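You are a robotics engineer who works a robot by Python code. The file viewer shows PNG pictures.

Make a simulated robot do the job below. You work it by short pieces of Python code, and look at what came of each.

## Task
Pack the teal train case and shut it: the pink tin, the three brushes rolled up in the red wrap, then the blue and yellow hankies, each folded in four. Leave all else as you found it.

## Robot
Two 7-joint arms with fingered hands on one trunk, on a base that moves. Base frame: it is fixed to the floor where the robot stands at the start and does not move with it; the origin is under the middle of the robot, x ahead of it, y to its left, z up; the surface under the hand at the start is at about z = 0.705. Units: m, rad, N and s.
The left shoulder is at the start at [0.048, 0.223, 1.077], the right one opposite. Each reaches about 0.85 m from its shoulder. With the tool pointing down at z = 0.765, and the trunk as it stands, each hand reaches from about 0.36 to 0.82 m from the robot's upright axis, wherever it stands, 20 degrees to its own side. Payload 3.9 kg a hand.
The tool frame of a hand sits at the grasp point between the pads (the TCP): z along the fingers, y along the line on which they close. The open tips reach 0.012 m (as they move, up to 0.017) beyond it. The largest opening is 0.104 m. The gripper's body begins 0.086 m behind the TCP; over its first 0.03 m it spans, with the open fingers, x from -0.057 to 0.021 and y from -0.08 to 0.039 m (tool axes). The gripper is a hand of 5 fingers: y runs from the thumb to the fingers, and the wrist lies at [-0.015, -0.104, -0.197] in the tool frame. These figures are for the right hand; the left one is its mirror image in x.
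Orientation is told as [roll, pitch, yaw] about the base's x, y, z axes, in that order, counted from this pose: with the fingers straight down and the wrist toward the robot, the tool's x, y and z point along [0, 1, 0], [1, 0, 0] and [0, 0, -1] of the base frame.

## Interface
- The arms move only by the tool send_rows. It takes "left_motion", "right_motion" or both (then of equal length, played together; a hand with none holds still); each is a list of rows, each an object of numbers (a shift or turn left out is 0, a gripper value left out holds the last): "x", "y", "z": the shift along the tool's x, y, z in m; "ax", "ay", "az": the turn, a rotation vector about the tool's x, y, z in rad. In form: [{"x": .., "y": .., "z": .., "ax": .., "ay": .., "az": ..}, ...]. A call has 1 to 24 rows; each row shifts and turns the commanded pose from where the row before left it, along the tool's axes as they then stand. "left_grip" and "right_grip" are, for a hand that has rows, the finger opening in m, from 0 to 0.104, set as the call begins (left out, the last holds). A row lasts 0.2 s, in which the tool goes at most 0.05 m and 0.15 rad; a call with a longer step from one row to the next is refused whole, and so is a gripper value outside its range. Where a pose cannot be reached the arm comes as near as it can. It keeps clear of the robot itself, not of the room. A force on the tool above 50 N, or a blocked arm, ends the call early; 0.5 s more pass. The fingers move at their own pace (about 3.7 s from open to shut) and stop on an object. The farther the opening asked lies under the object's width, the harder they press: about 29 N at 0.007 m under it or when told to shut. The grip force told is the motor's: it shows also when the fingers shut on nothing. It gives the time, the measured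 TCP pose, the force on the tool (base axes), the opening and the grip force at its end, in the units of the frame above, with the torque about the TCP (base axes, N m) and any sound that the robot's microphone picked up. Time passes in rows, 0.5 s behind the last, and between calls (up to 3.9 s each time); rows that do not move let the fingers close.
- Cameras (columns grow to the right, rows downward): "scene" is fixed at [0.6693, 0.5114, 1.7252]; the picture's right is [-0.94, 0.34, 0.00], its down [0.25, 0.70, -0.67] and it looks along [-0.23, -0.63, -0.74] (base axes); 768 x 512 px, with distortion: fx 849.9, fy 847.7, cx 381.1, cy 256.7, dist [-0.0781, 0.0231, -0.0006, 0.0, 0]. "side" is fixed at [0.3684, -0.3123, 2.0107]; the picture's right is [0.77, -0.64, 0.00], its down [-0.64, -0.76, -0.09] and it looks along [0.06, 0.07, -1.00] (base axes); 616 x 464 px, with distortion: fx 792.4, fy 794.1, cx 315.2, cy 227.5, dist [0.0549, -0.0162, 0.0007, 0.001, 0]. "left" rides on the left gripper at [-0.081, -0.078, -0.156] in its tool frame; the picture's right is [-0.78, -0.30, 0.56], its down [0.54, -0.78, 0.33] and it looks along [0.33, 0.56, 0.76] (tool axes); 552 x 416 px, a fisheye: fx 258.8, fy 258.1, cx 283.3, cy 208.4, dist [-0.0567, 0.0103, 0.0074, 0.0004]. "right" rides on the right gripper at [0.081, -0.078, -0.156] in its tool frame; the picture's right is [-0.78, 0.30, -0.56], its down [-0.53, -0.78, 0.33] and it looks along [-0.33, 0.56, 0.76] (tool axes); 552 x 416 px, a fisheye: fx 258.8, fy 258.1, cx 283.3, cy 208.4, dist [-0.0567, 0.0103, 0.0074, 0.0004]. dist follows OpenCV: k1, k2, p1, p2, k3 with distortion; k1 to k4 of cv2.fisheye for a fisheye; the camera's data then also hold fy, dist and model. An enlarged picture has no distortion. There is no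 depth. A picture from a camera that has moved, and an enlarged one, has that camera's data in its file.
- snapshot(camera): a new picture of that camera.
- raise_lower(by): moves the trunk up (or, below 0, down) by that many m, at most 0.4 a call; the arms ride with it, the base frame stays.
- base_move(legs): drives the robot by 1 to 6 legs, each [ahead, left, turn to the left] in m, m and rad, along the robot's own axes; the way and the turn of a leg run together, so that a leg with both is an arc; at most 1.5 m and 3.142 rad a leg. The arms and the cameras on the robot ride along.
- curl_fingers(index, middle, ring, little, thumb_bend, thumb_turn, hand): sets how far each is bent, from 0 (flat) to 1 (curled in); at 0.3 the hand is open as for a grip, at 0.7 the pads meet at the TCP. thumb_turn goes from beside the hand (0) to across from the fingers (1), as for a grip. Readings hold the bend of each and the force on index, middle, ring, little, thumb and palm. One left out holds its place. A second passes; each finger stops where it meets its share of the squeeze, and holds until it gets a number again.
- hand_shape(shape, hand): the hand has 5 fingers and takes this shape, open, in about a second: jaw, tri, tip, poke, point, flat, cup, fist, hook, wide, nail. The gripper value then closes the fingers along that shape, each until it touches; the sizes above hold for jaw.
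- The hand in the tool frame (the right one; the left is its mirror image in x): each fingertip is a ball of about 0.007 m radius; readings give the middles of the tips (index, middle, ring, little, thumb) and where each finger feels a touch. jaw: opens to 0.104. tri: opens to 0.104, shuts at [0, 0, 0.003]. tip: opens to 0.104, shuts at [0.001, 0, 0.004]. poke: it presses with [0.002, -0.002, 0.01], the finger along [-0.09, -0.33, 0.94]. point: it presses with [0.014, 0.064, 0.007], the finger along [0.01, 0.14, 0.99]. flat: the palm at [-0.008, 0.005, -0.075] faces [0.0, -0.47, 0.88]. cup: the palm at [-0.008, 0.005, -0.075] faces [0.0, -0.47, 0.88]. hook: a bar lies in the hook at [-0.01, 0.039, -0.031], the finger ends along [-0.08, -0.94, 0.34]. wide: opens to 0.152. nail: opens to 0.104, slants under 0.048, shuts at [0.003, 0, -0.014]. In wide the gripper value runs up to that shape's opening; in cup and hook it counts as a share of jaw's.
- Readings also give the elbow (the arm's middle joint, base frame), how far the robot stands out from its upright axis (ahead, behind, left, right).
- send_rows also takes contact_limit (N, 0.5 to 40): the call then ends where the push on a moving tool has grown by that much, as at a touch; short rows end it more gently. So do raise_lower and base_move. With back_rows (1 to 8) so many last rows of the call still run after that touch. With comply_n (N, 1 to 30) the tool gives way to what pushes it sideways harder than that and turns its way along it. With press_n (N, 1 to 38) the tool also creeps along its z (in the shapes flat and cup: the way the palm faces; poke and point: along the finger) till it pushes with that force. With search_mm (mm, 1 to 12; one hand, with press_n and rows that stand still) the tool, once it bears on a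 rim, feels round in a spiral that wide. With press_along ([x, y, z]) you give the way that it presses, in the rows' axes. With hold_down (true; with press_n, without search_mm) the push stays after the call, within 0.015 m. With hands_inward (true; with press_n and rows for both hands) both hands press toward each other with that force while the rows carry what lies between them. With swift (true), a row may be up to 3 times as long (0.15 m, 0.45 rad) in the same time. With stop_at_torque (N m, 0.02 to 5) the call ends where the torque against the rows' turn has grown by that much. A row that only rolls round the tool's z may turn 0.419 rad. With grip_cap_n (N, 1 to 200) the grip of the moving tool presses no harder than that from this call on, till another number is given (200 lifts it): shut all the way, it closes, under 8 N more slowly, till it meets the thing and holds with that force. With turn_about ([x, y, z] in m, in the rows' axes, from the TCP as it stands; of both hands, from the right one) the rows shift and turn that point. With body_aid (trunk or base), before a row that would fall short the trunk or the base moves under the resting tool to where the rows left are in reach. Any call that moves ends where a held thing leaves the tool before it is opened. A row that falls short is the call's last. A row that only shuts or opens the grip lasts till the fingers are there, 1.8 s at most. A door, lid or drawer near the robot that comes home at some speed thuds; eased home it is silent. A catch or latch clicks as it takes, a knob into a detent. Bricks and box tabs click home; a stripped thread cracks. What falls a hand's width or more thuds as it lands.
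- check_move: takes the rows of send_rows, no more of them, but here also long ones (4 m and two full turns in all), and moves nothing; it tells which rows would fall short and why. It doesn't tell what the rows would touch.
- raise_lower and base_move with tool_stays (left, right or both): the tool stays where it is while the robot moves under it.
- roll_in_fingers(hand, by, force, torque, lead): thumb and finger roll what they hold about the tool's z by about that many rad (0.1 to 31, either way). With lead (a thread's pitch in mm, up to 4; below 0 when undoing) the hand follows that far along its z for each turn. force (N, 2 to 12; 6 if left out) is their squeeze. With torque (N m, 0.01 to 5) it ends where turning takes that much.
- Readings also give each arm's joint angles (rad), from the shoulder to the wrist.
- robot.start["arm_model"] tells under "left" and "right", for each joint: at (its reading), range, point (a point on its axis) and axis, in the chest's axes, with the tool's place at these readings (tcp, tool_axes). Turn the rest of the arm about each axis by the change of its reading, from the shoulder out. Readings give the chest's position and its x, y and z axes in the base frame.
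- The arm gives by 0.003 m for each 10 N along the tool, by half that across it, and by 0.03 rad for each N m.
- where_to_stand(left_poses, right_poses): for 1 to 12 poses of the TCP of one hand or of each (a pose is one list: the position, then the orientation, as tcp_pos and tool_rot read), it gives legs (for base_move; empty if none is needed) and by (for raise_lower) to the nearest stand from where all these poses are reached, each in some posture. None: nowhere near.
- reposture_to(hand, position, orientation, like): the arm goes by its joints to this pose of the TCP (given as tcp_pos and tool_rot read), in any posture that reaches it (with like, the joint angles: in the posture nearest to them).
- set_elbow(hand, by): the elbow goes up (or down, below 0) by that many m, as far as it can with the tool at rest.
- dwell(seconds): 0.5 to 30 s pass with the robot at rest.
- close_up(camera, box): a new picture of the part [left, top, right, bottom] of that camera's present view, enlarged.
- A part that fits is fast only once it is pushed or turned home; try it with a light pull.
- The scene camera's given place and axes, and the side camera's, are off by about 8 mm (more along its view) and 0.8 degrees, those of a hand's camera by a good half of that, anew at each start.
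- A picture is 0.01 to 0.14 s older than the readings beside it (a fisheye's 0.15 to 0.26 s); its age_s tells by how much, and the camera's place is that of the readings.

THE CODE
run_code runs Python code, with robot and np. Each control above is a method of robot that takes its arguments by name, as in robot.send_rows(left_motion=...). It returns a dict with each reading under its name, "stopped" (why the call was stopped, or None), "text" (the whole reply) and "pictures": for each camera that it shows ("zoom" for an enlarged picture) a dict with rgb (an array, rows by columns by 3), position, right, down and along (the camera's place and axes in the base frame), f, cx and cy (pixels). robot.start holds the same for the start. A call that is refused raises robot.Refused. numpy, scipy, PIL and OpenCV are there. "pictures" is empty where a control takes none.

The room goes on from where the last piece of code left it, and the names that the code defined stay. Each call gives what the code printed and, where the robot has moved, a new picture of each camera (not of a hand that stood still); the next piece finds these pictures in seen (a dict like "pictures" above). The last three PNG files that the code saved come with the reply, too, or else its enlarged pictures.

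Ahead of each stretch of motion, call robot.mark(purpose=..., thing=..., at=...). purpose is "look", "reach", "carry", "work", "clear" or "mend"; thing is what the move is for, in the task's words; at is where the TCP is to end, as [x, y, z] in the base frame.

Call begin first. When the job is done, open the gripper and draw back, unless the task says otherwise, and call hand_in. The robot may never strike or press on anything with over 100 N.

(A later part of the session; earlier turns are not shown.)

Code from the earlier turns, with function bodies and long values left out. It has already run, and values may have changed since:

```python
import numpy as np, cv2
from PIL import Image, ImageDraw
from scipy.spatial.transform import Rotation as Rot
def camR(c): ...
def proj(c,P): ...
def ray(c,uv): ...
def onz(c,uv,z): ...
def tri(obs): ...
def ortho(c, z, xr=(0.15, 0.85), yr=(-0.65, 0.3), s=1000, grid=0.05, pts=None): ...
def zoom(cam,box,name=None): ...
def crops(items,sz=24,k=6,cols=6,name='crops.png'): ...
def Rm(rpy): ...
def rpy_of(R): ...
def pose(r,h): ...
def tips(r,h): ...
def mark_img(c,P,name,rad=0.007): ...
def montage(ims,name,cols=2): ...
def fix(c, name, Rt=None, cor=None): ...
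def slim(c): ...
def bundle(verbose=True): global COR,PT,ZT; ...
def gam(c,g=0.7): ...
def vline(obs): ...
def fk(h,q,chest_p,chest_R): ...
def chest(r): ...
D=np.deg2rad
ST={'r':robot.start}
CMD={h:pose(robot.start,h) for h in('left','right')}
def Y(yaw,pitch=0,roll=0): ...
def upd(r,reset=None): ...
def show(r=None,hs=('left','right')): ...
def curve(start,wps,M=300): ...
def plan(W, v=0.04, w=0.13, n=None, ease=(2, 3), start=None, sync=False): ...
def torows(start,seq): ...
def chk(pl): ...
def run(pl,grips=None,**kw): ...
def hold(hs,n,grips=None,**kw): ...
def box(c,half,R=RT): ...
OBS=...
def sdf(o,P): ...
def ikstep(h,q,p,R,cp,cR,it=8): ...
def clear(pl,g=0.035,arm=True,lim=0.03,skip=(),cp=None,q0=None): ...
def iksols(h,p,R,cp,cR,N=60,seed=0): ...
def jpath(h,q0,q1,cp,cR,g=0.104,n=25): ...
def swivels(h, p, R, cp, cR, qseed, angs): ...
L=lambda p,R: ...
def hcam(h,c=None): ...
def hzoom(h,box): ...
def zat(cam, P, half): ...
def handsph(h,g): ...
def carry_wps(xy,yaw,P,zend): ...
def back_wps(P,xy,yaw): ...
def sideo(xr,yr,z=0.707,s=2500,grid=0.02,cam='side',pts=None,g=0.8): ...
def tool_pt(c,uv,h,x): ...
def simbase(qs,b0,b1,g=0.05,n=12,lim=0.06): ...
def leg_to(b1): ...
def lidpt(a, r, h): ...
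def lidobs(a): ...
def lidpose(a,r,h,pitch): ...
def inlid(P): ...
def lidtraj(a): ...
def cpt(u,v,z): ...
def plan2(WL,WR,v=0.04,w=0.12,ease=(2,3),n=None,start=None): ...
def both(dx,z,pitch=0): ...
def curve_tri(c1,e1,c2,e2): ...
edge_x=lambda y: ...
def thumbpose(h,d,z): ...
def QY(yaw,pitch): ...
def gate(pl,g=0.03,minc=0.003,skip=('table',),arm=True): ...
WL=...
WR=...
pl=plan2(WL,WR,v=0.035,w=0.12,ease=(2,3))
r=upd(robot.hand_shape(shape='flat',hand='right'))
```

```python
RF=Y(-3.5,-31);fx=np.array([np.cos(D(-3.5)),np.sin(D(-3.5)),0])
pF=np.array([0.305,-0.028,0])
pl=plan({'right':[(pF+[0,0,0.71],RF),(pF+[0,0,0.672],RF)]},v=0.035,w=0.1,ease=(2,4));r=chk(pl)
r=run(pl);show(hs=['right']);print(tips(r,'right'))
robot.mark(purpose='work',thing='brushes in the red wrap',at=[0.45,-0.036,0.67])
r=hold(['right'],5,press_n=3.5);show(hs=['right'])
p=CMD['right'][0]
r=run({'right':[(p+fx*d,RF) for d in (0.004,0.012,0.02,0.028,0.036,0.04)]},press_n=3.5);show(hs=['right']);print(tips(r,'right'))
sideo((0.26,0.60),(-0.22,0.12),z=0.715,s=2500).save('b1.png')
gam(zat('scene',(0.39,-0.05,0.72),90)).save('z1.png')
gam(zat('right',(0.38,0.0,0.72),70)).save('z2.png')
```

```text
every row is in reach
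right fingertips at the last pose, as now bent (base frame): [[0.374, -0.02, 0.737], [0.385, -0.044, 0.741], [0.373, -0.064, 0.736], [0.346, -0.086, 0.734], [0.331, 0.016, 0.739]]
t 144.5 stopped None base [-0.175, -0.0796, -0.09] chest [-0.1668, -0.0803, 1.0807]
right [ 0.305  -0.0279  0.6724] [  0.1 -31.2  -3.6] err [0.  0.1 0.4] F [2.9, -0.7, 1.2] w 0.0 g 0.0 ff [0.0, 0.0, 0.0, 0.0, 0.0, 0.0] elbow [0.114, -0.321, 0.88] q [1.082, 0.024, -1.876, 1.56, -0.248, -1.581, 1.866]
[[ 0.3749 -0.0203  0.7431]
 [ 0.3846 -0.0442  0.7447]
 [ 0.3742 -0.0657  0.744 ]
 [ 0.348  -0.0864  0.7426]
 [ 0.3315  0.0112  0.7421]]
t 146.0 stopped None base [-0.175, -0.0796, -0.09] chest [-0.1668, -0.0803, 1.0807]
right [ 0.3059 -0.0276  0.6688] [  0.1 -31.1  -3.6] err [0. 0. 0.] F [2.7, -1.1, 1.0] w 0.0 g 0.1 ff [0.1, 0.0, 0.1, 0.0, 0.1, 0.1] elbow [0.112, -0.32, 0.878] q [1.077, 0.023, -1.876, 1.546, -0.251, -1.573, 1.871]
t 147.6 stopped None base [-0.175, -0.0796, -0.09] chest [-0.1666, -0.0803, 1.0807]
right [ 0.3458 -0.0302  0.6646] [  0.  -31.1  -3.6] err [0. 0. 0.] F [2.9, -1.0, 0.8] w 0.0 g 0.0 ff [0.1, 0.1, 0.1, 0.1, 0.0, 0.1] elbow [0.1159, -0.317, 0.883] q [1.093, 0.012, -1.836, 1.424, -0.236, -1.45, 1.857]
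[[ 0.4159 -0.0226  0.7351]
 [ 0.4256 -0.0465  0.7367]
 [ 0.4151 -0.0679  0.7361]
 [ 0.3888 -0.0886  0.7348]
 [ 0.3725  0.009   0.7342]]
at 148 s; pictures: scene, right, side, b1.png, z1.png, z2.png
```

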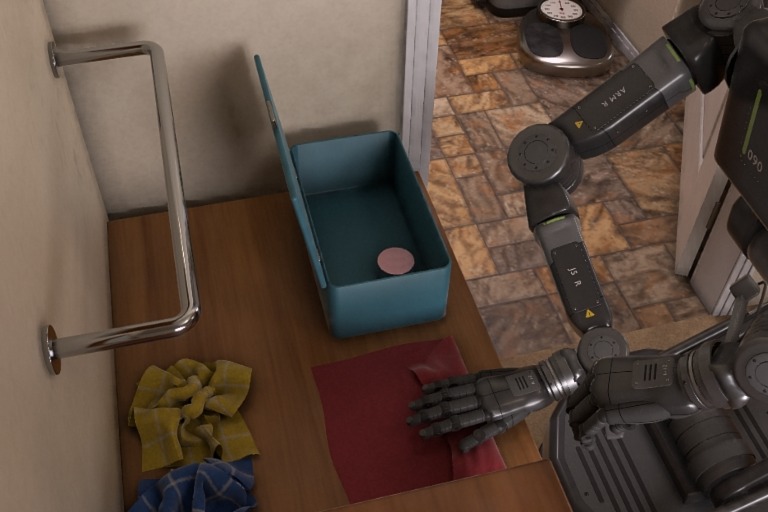

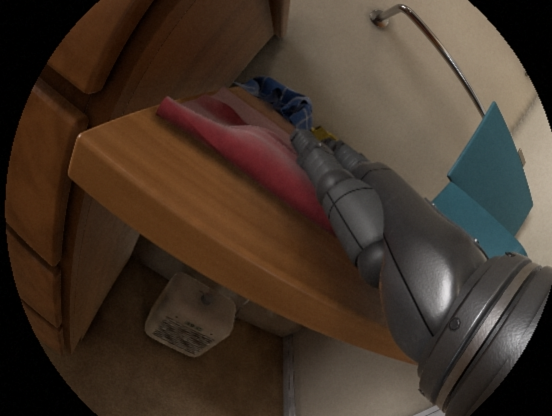

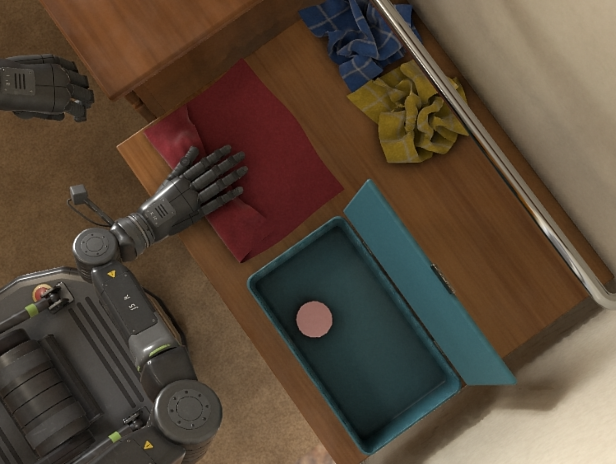

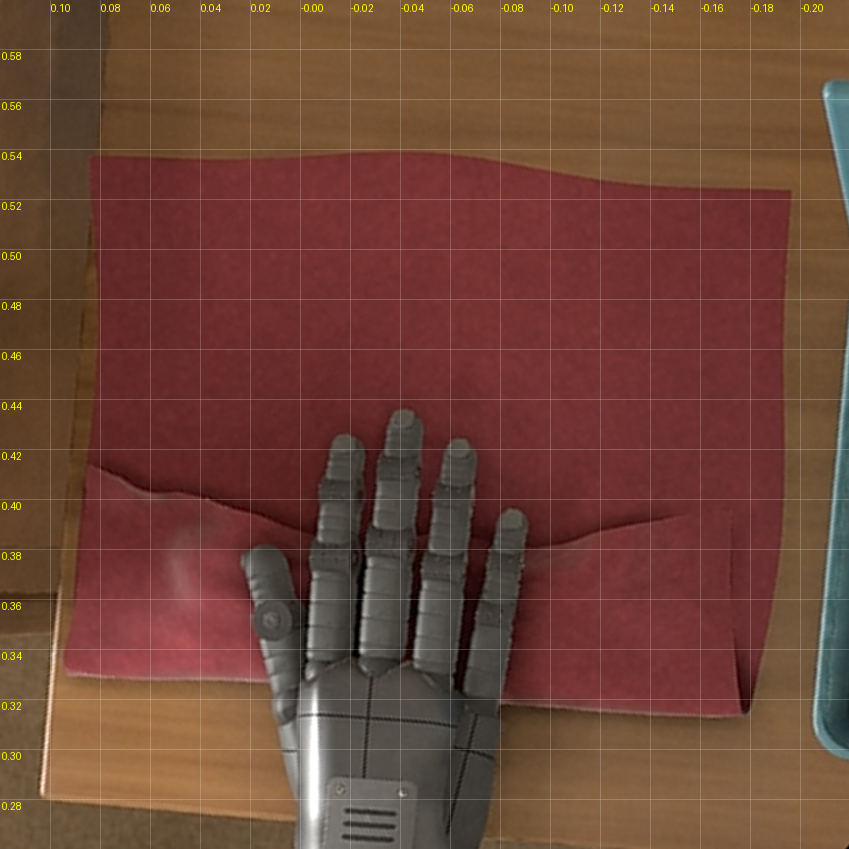

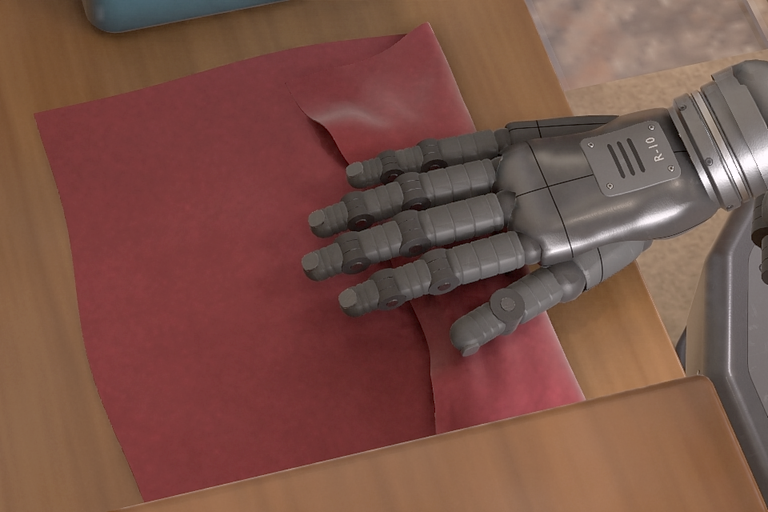

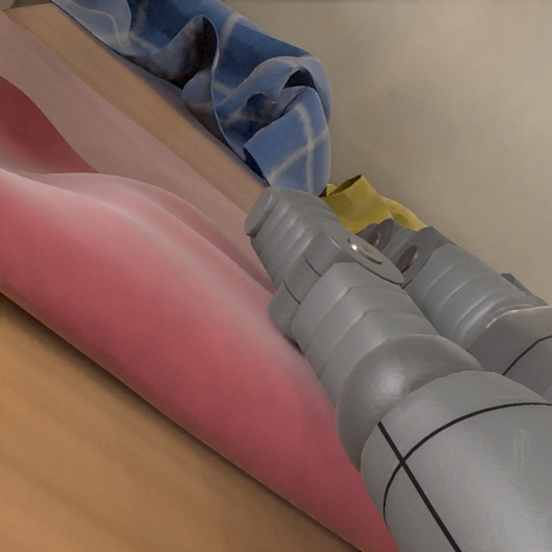

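```python
p=CMD['right'][0]
r=run({'right':[(p+[0,0,-0.003],RF)]*7},press_n=3.8);show(hs=['right']);print(tips(r,'right'),r.get('right_touch'))
gam(zat('right',(0.36,-0.01,0.72),70)).save('z2.png')
gam(zat('left',(0.33,-0.04,0.73),60)).save('z1.png')
```

```text
t 149.1 stopped None base [-0.175, -0.0796, -0.09] chest [-0.167, -0.0804, 1.0807]
right [ 0.3457 -0.0298  0.6618] [  0.4 -31.1  -3.8] err [0. 0. 0.] F [3.0, -0.9, 4.2] w 0.0 g 0.1 ff [0.0, 0.0, 0.0, 0.0, 0.0, 0.0] elbow [0.115, -0.317, 0.881] q [1.087, 0.012, -1.836, 1.415, -0.243, -1.442, 1.864]
[[ 0.4157 -0.0226  0.7324]
 [ 0.4254 -0.0464  0.7339]
 [ 0.415  -0.0679  0.7331]
 [ 0.3888 -0.0886  0.7317]
 [ 0.3724  0.009   0.7317]] None
at 149 s; pictures: scene, side, z2.png, z1.png
```

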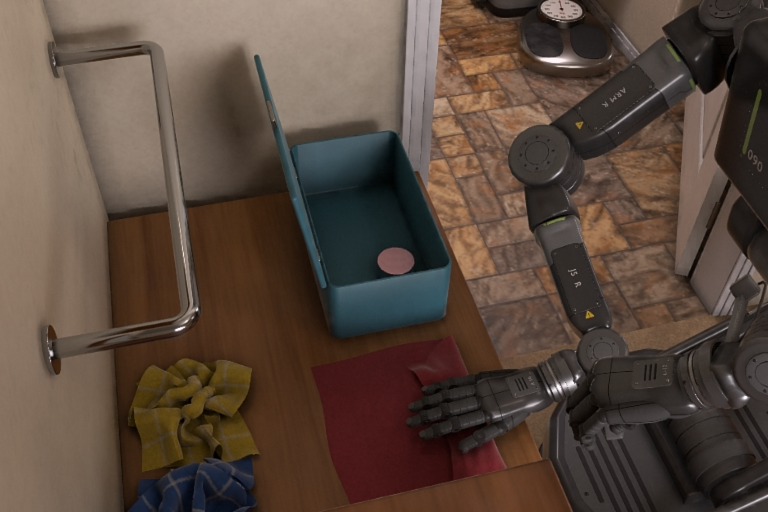

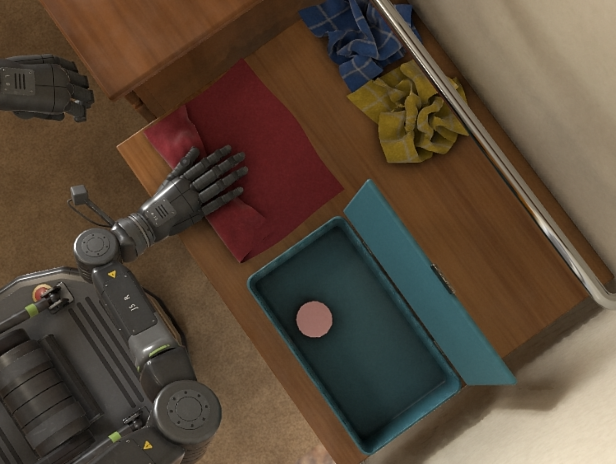

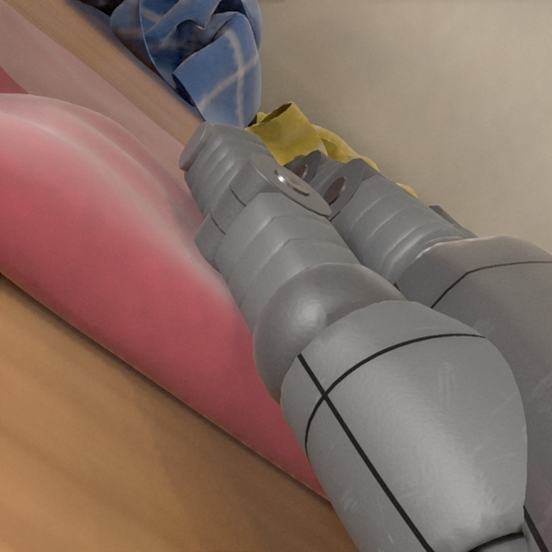

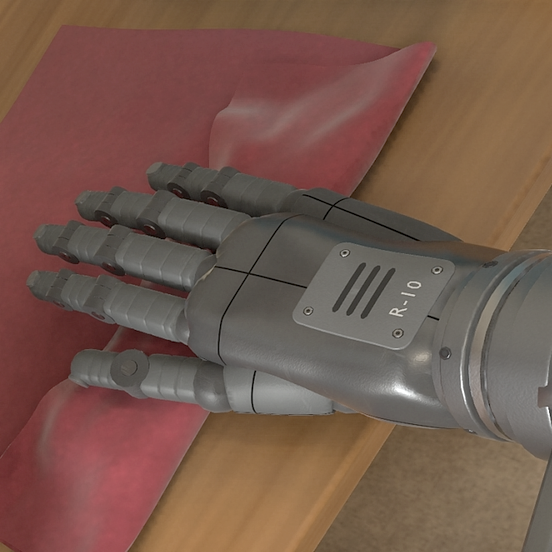

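```python
print(ST['r']['right_wrist_torque'])
p=CMD['right'][0];Rc=CMD['right'][1];piv=np.array([0.35,0.008,0.724])
Q=Rot.from_euler('x',D(1.8)).as_matrix();p2=piv+Q@(p-piv);RF2=Q@Rc
r=run({'right':[(p2+fx*d,RF2) for d in (0,0.003,0.010,0.018,0.026,0.034,0.04)]},press_n=3.8);show(hs=['right']);print(tips(r,'right'),r['right_wrist_torque'])
sideo((0.26,0.60),(-0.22,0.12),z=0.715,s=2500).save('b1.png')
gam(zat('scene',(0.39,-0.05,0.72),90)).save('z1.png')
gam(zat('left',(0.38,0.0,0.72),70)).save('z2.png')
```

```text
[0.16, 0.39, 0.16]
t 151.1 stopped None base [-0.1751, -0.0796, -0.09] chest [-0.1671, -0.0804, 1.0807]
right [ 0.3856 -0.0305  0.663 ] [  2.4 -30.7  -4.8] err [0. 0. 0.] F [2.3, -0.7, 4.3] w 0.0 g 0.0 ff [0.0, 0.1, 0.0, 0.1, 0.3, 0.1] elbow [0.119, -0.313, 0.887] q [1.103, -0.002, -1.784, 1.297, -0.227, -1.306, 1.864]
[[ 0.456  -0.0254  0.7335]
 [ 0.4657 -0.0493  0.7341]
 [ 0.4552 -0.0708  0.7328]
 [ 0.429  -0.0914  0.7308]
 [ 0.412   0.0053  0.7346]] [0.12, 0.4, 0.16]
at 152 s; pictures: scene, right, side, b1.png, z1.png, z2.png
```

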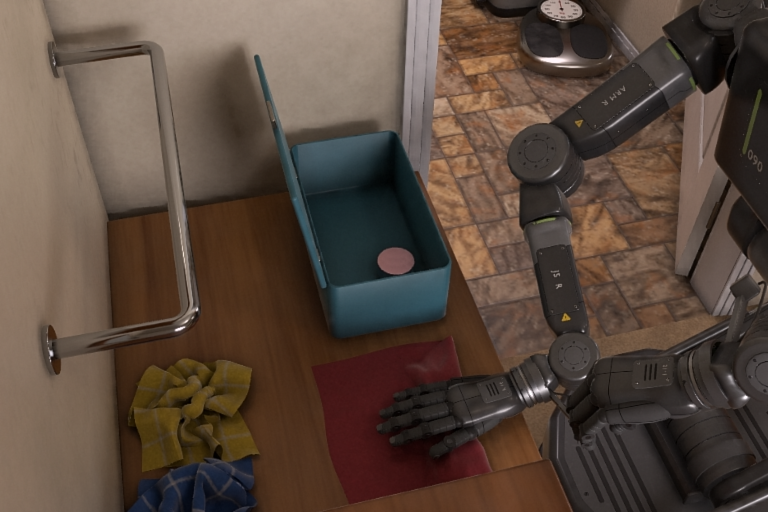

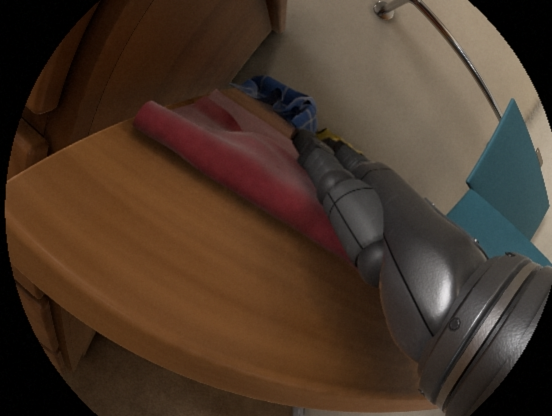

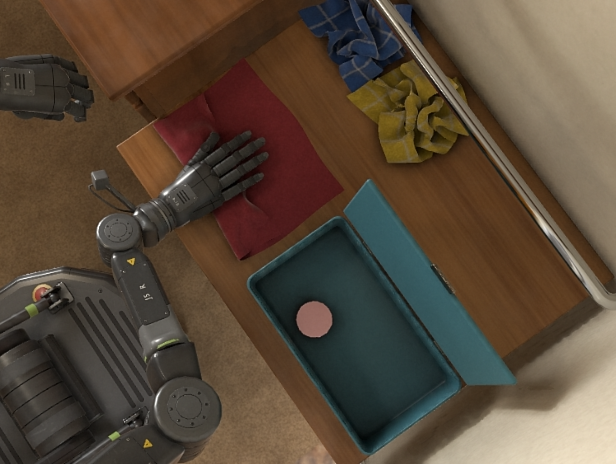

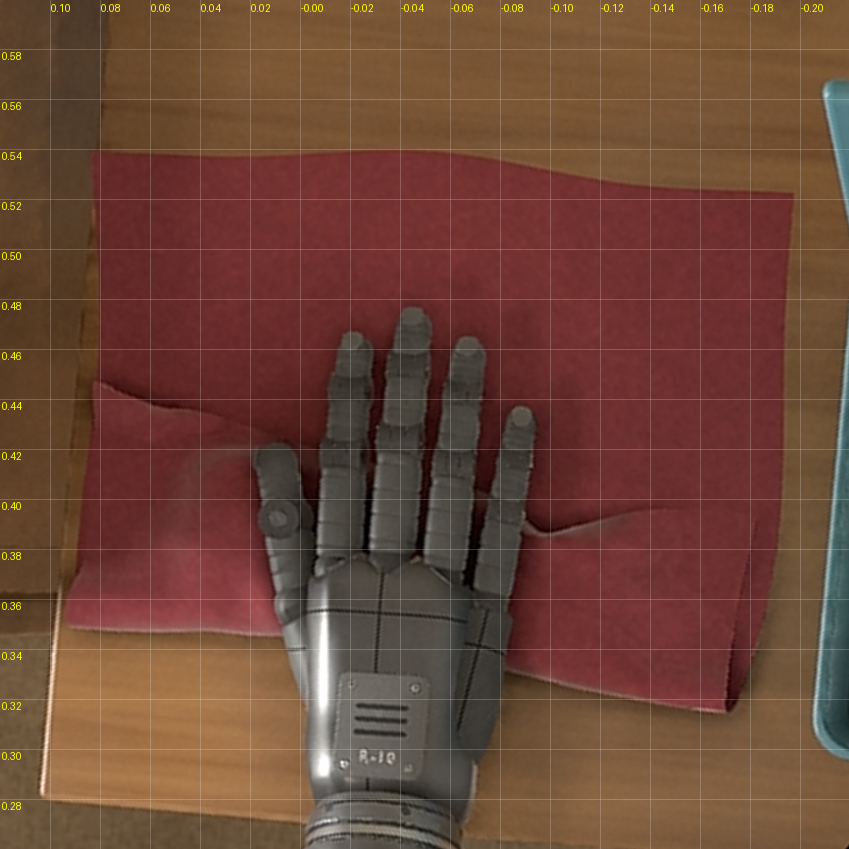

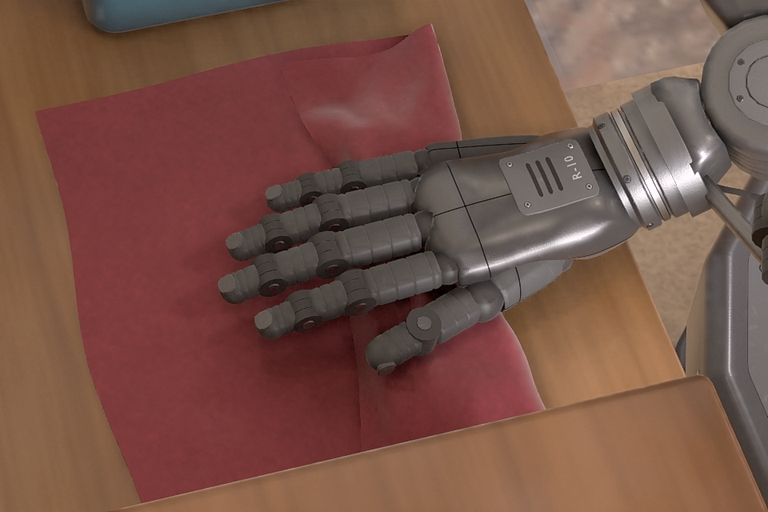

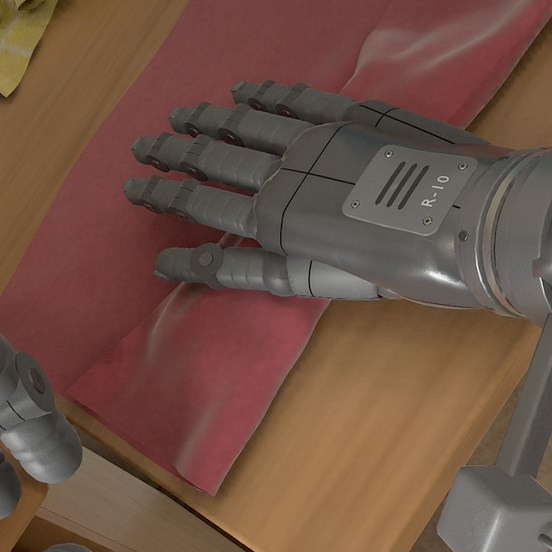

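```python
robot.mark(purpose='mend',thing='brushes in the red wrap',at=[0.345,-0.028,0.663])
p,Rc=CMD['right']
r=run({'right':[(p-fx*d,Rc) for d in (0.003,0.010,0.018,0.026,0.034,0.04)]},press_n=3.8);show(hs=['right']);print(r['right_wrist_torque'])
sideo((0.26,0.60),(-0.22,0.12),z=0.715,s=2500).save('b1.png')
gam(zat('scene',(0.39,-0.05,0.72),90)).save('z1.png')
```

```text
t 153.8 stopped None base [-0.175, -0.0796, -0.09] chest [-0.1668, -0.0803, 1.0807]
right [ 0.3451 -0.0282  0.6609] [  2.3 -30.8  -4.8] err [0. 0. 0.] F [3.0, -1.2, 2.4] w 0.0 g 0.0 ff [0.0, 0.0, 0.0, 0.0, 0.1, 0.1] elbow [0.109, -0.321, 0.874] q [1.056, 0.024, -1.796, 1.421, -0.276, -1.421, 1.857]
[0.13, 0.39, 0.15]
at 154 s; pictures: scene, right, side, b1.png, z1.png
```

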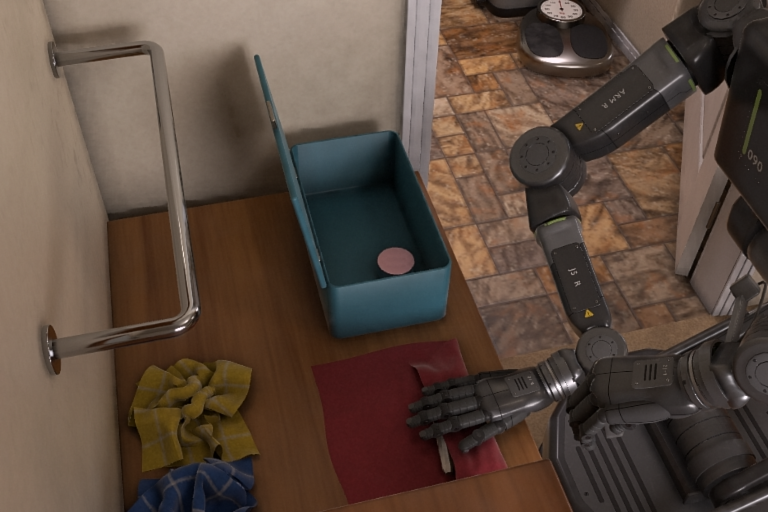

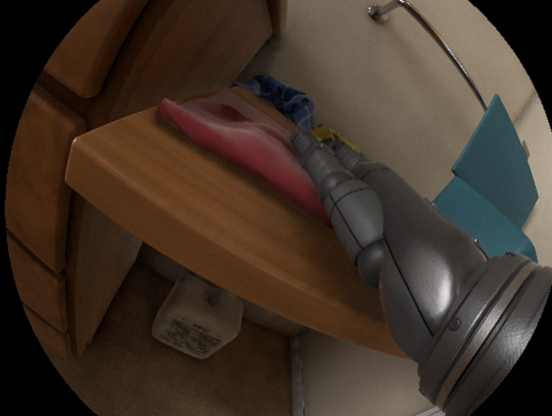

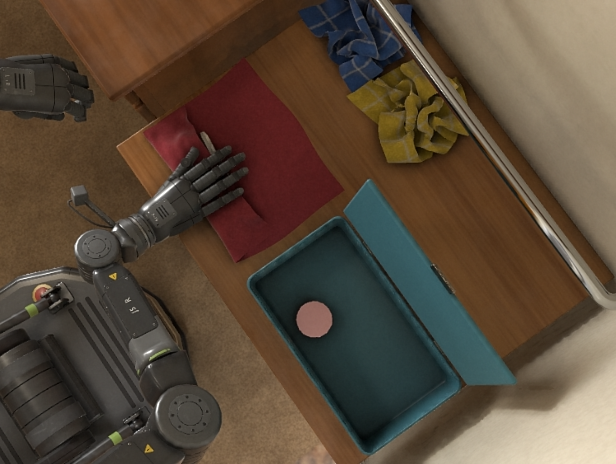

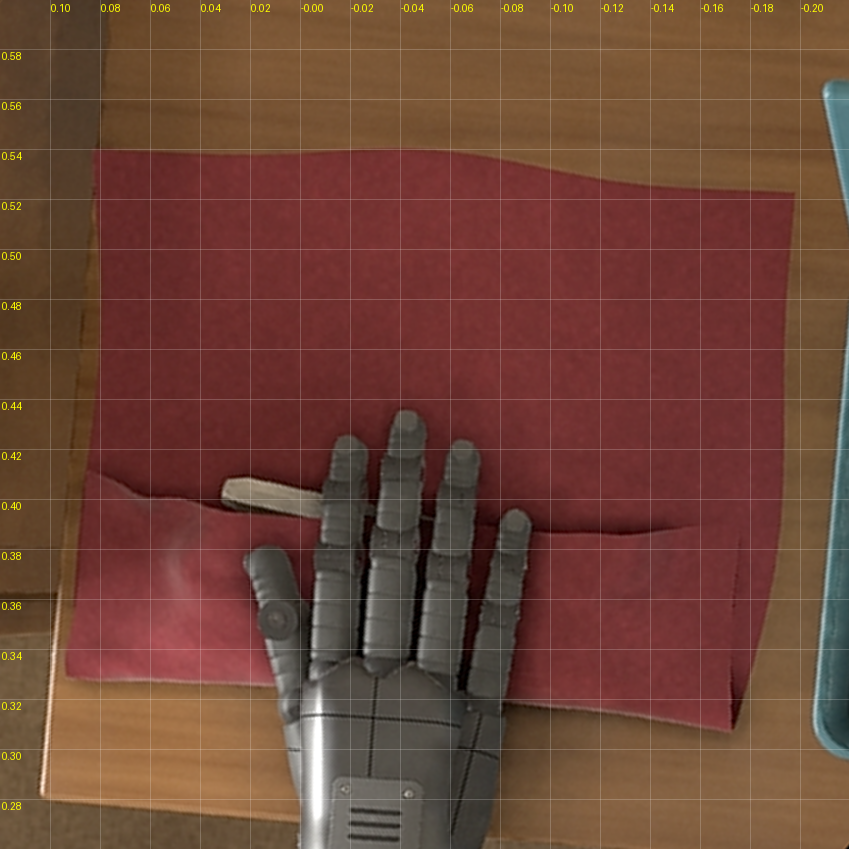

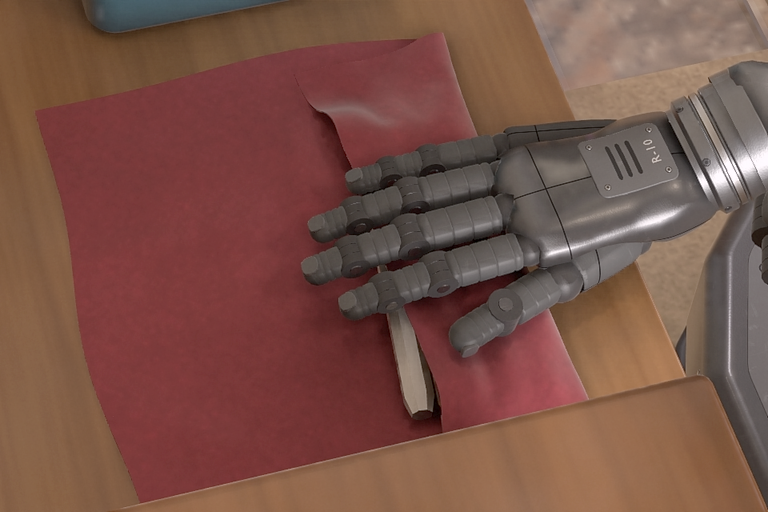

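```python
p,Rc=CMD['right']
robot.mark(purpose='reach',thing='far edge of the red wrap',at=[0.49,-0.065,0.72])
GL=np.array([0.496,0.014,0]);GR=np.array([0.482,-0.146,0]);YL,YR=-24,19
pl=plan({'right':[(p+[0,0,0.03],Rc),((0.39,-0.09,0.775),Y(8,-18))]},v=0.04,w=0.12,ease=(2,2));r=run(pl)
upd(robot.hand_shape(shape='jaw',hand='right'))
pl=plan2([((0.31,0.055,0.895),Y(-32,-3)),((0.42,0.012,0.82),Y(-26)),(GL+[-0.005,0,0.76],Y(YL)),(GL+[0,0,0.7215],Y(YL))],
         [((0.42,-0.125,0.775),Y(14,-10)),((0.465,-0.143,0.765),Y(18,-3)),(GR+[0,0,0.745],Y(YR)),(GR+[0,0,0.7215],Y(YR))],v=0.035,w=0.12,ease=(2,5))
gate(pl,0.056)
r=run(pl,{'left':0.056,'right':0.056});show();T0={h:np.array(r[h+'_wrist_torque']) for h in('left','right')};F0={h:np.array(r[h+'_wrist_force']) for h in('left','right')};print(T0,r['left_fingertips'],r['right_fingertips'])
sideo((0.26,0.60),(-0.22,0.12),z=0.715,s=2500,pts=np.r_[tips(r,'left'),tips(r,'right')]).save('b1.png')
```

```text
left 14 rows {('chest', 'palm'): (0.018, 11), ('chest', 'flange'): (0.011, 13), ('chest', 'wrist'): (0.008, 13), ('chest', 'fore'): (0.023, 13)} ('ikerr 0.000', 'elbow', array([0.182, 0.264, 0.983]), 'q', array([ 1.38,  0.54, -1.51,  1.21,  1.04, -0.78,  0.51]))
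right 14 rows {('lid', 'palm'): (0.019, 13), ('cB', 'palm'): (0.018, 13), ('cL', 'palm'): (0.017, 13), ('cL', 'flange'): (0.018, 13)} ('ikerr 0.000', 'elbow', array([ 0.159, -0.38 ,  0.99 ]), 'q', array([ 1.44,  0.2 , -1.62,  1.02,  1.05, -0.77,  0.6 ]))
arm-arm 0.008 13
every row is in reach
left fingertips at the last pose, as now bent (base frame): [[0.505, 0.003, 0.718], [0.512, 0.019, 0.718], [0.52, 0.034, 0.722], [0.526, 0.047, 0.734], [0.482, 0.02, 0.719]]
right fingertips at the last pose, as now bent (base frame): [[0.537, -0.121, 0.718], [0.543, -0.136, 0.718], [0.55, -0.151, 0.721], [0.552, -0.168, 0.741], [0.427, -0.162, 0.719]]
t 160.1 stopped None base [-0.175, -0.0796, -0.09] chest [-0.1647, -0.0819, 1.0806]
left [0.4951 0.0144 0.7214] [ -0.2   0.1 -24. ] err [-0.9  0.4 -0.1] F [-0.1, 0.1, 0.2] w 0.0546 g 0.0 ff [0.0, 0.0, 0.1, 0.0, 0.0, 0.0] elbow [0.179, 0.265, 0.983] q [1.375, 0.552, -1.497, 1.225, 1.038, -0.789, 0.506]
right [ 0.4837 -0.146   0.721 ] [-0.1  0.  18.9] err [ 1.7  0.  -0.5] F [0.0, -0.2, 0.2] w 0.0554 g 0.1 ff [0.0, 0.0, 0.0, 0.0, 0.0, 0.0] elbow [0.158, -0.381, 0.987] q [1.433, 0.197, -1.6, 1.019, 1.025, -0.789, 0.6]
{'left': array([-0.01, -0.01, -0.01]), 'right': array([0.  , 0.01, 0.  ])} [[-0.0065, 0.0341, 0.0036], [0.0119, 0.0346, 0.0037], [0.0282, 0.036, 0.0019], [0.0411, 0.0369, -0.0121], [-0.0006, -0.0362, 0.0031]] [[0.0066, 0.0356, 0.0036], [-0.0113, 0.0348, 0.0038], [-0.027, 0.0364, -0.0002], [-0.0435, 0.0376, -0.0118], [0.0005, -0.0359, 0.0024]]
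at 160 s; pictures: scene, right, left, side, b1.png
```

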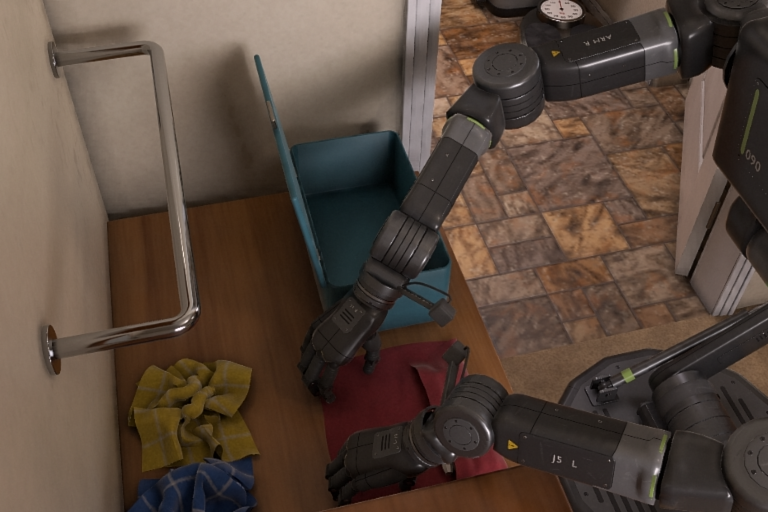

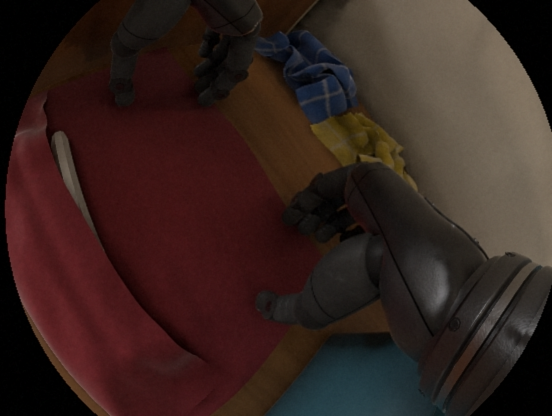

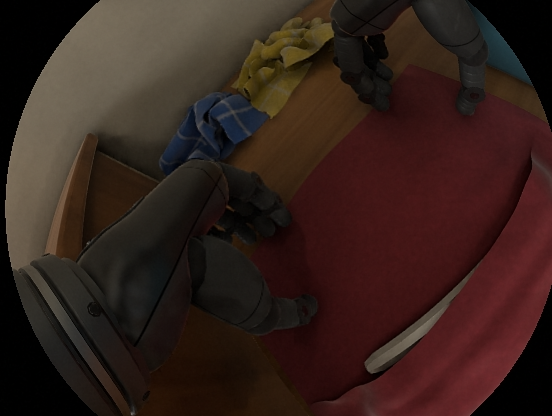

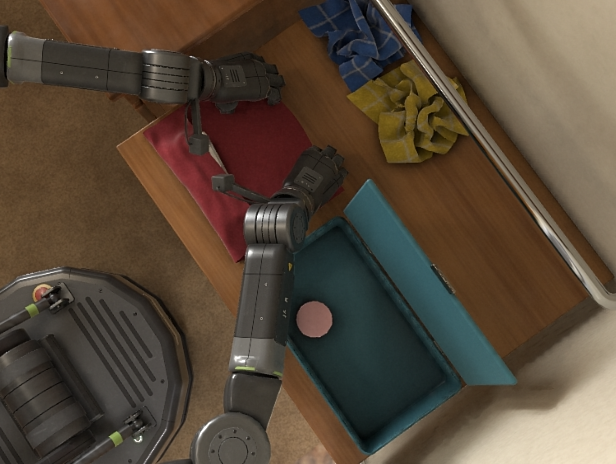

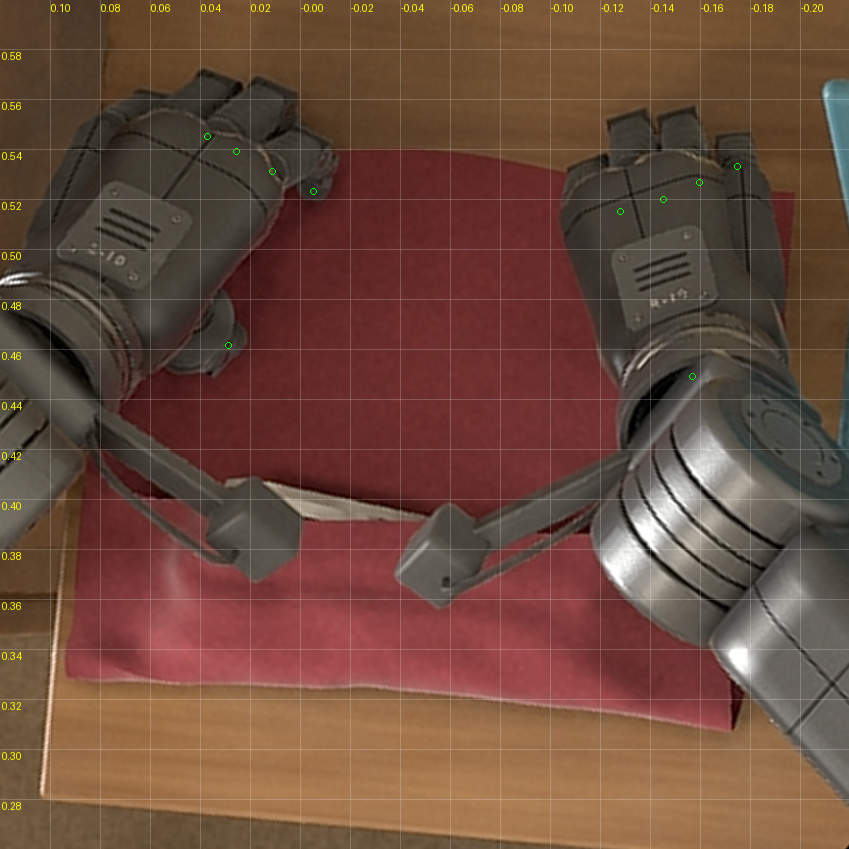

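```python
robot.mark(purpose='work',thing='red wrap',at=[0.29,-0.05,0.735])
r=run({'left':[(GL+[0,0,0.718],Y(YL))]*5,'right':[(GR+[-0.001,0,0.718],Y(YR))]*5},press_n=7);show()
def cop(r,h):
    p,R=pose(r,h);F=R.T@(np.array(r[h+'_wrist_force'])-F0[h]);T=R.T@(np.array(r[h+'_wrist_torque'])-T0[h])
    return np.array([-T[1]/F[2],T[0]/F[2],-F[2]])
print(cop(r,'left'),cop(r,'right'),r.get('left_touch'),r.get('right_touch'))
r=hold(['left','right'],11,{'left':0.0,'right':0.0},press_n=7,grip_cap_n=12);show();print(r['left_fingertips'],r['right_fingertips'])
montage([gam(zat('left',CMD['left'][0],85),0.6),gam(zat('right',CMD['right'][0],85),0.6)],'m1.png')
sideo((0.26,0.60),(-0.22,0.12),z=0.715,s=2500).save('b1.png')
```

```text
t 161.6 stopped None base [-0.175, -0.0796, -0.09] chest [-0.1668, -0.082, 1.0807]
left [0.4965 0.0133 0.7165] [ -0.2  -0.2 -24. ] err [0. 0. 0.] F [-0.9, 0.7, 7.9] w 0.0564 g 0.1 ff [0.1, 0.0, 0.0, 0.1, 0.1, 0.0] elbow [0.18, 0.261, 0.979] q [1.363, 0.539, -1.496, 1.201, 1.035, -0.773, 0.499]
right [ 0.4833 -0.1453  0.7171] [-0.1 -0.3 18.9] err [0. 0. 0.] F [0.9, 0.0, 8.6] w 0.0565 g 0.0 ff [0.0, 0.0, 0.0, 0.0, 1.0, 0.0] elbow [0.158, -0.379, 0.984] q [1.421, 0.192, -1.6, 1.005, 1.014, -0.777, 0.6]
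[ 0.0059 -0.0026  7.7045] [-0.0093 -0.0208  8.3951] None [None, None, None, None, [0.0033, -0.0397, 0.0121]]
t 166.8 stopped None base [-0.1751, -0.0796, -0.09] chest [-0.1668, -0.0819, 1.0806]
left [0.4961 0.0131 0.7174] [ -0.2  -0.2 -24.1] err [0. 0. 0.] F [0.3, -0.9, 6.0] w 0.0 g 11.8 ff [0.0, 0.0, 0.0, 0.0, 0.1, 0.0] elbow [0.179, 0.262, 0.979] q [1.363, 0.541, -1.494, 1.206, 1.031, -0.775, 0.499]
right [ 0.4833 -0.1442  0.7172] [-0.1 -0.3 19.1] err [0. 0. 0.] F [-0.6, 1.2, 7.5] w 0.0 g 12.1 ff [0.0, 0.2, 0.0, 0.0, 0.1, 0.0] elbow [0.158, -0.379, 0.984] q [1.421, 0.188, -1.597, 1.004, 1.016, -0.777, 0.597]
[[-0.0062, 0.0099, 0.0031], [0.0114, 0.0018, 0.0056], [0.0282, 0.0007, 0.0008], [0.0422, 0.0019, -0.0122], [-0.0021, -0.0041, 0.0037]] [[0.0067, 0.0092, 0.0035], [-0.0106, 0.0019, 0.0038], [-0.0264, -0.0006, -0.0001], [-0.0434, 0.0022, -0.012], [0.0016, -0.0037, 0.0029]]
at 167 s; pictures: scene, right, left, side, m1.png, b1.png
```

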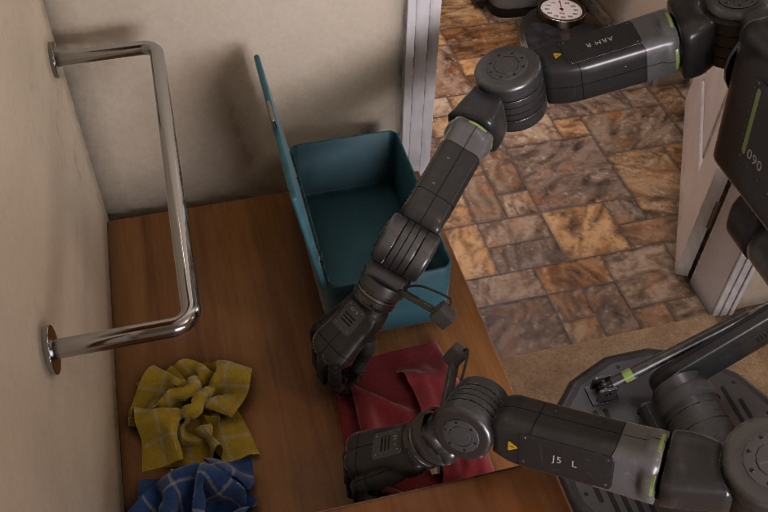

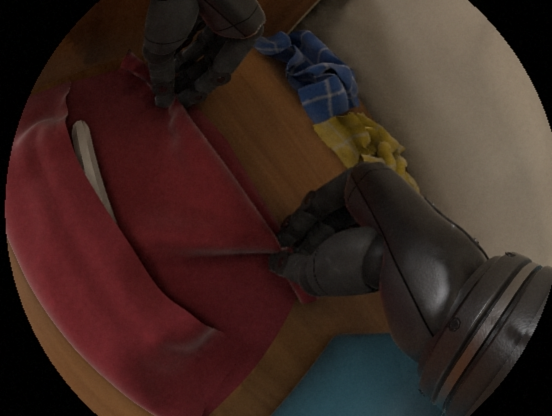

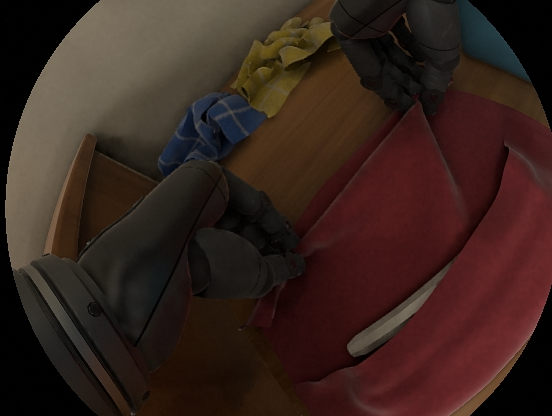

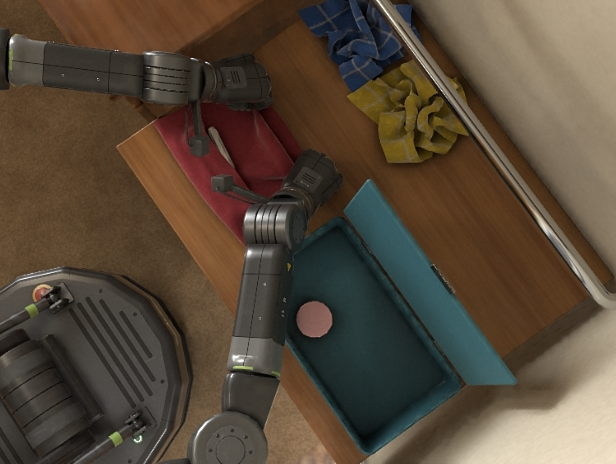

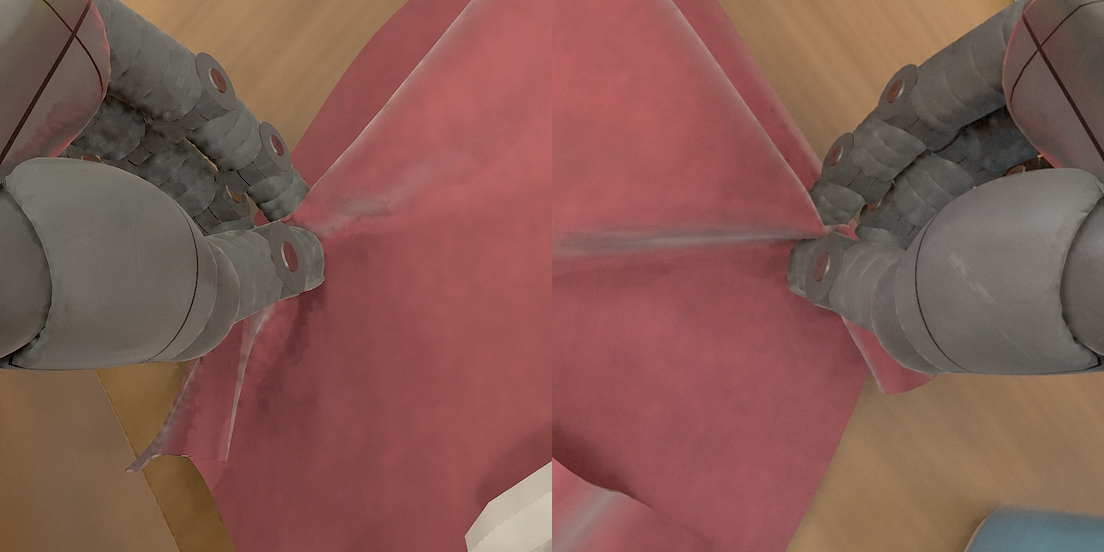

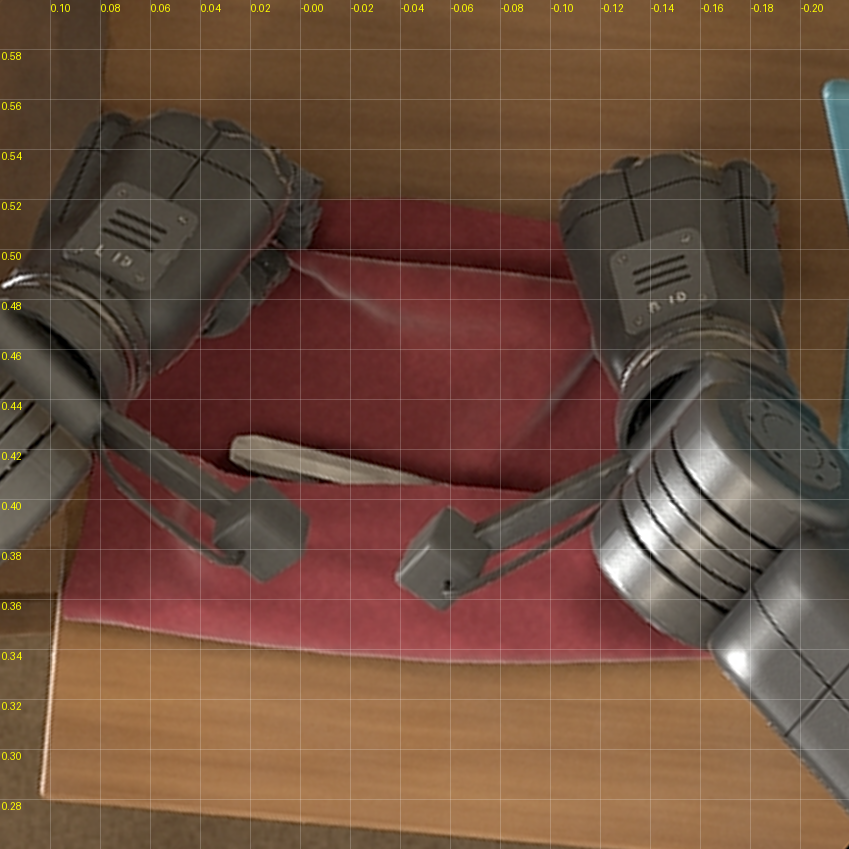

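```python
a,b=CMD['left'][0],CMD['right'][0]
WL=[((0.486,0.012,0.742),Y(-24,-2)),((0.445,0.012,0.774),Y(-23,-8)),((0.39,0.015,0.783),Y(-22,-15)),((0.34,0.02,0.765),Y(-20,-22)),((0.308,0.023,0.742),Y(-19,-25))]
WR=[((0.474,-0.145,0.742),Y(19,-2)),((0.434,-0.145,0.776),Y(18,-8)),((0.38,-0.142,0.786),Y(17,-15)),((0.33,-0.137,0.767),Y(15,-22)),((0.299,-0.134,0.742),Y(14,-25))]
pl=plan2(WL,WR,v=0.018,w=0.12,ease=(2,3));gate(pl,0.0)
r=run(pl);show()
montage([gam(zat('left',(0.35,-0.03,0.72),120),0.6),gam(zat('right',(0.35,-0.08,0.72),120),0.6)],'m1.png')
sideo((0.22,0.56),(-0.22,0.12),z=0.72,s=2500).save('b1.png')
gam(zat('scene',(0.36,-0.05,0.72),90)).save('z1.png')
```

```text
left 15 rows {('chest', 'wrist'): (0.01, 0), ('chest', 'flange'): (0.011, 0), ('chest', 'palm'): (0.019, 9), ('chest', 'fore'): (0.023, 0)} ('ikerr 0.000', 'elbow', array([0.062, 0.381, 0.933]), 'q', array([ 0.92,  0.96, -1.43,  2.19, -0.17, -1.01,  1.43]))
right 15 rows {('cB', 'palm'): (0.019, 0), ('cL', 'flange'): (0.02, 0), ('cL', 'palm'): (0.016, 12), ('lid', 'palm'): (0.021, 0), ('cF', 'palm'): (0.016, 12)} ('ikerr 0.000', 'elbow', array([ 0.075, -0.487,  0.919]), 'q', array([ 1.13,  0.57, -1.64,  2.05, -0.13, -1.19,  1.48]))
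arm-arm 0.007 0
every row is in reach
left fingertips at the last pose, as now bent (base frame): [[0.316, 0.014, 0.739], [0.315, 0.033, 0.734], [0.316, 0.05, 0.738], [0.318, 0.064, 0.75], [0.305, 0.022, 0.733]]
right fingertips at the last pose, as now bent (base frame): [[0.306, -0.128, 0.74], [0.304, -0.146, 0.736], [0.305, -0.162, 0.739], [0.305, -0.178, 0.75], [0.295, -0.134, 0.734]]
t 170.2 stopped None base [-0.175, -0.0796, -0.09] chest [-0.1665, -0.0819, 1.0799]
left [0.3072 0.0229 0.7379] [  0.1 -24.5 -18.9] err [-0.8 -0.1 -4.1] F [0.3, -0.6, 0.2] w 0.0 g 11.5 ff [0.0, 0.1, 0.0, 0.1, 0.0, 0.0] elbow [0.06, 0.379, 0.932] q [0.911, 0.963, -1.421, 2.194, -0.169, -1.009, 1.428]
right [ 0.2985 -0.1363  0.7386] [ -0.2 -24.7  14.3] err [-0.5 -2.3 -3.4] F [2.1, -0.3, 0.7] w 0.0 g 11.8 ff [0.0, 0.1, 0.0, 0.0, 0.0, 0.0] elbow [0.071, -0.489, 0.912] q [1.105, 0.571, -1.62, 2.054, -0.126, -1.19, 1.457]
at 170 s; pictures: scene, right, left, side, m1.png, b1.png, z1.png
```

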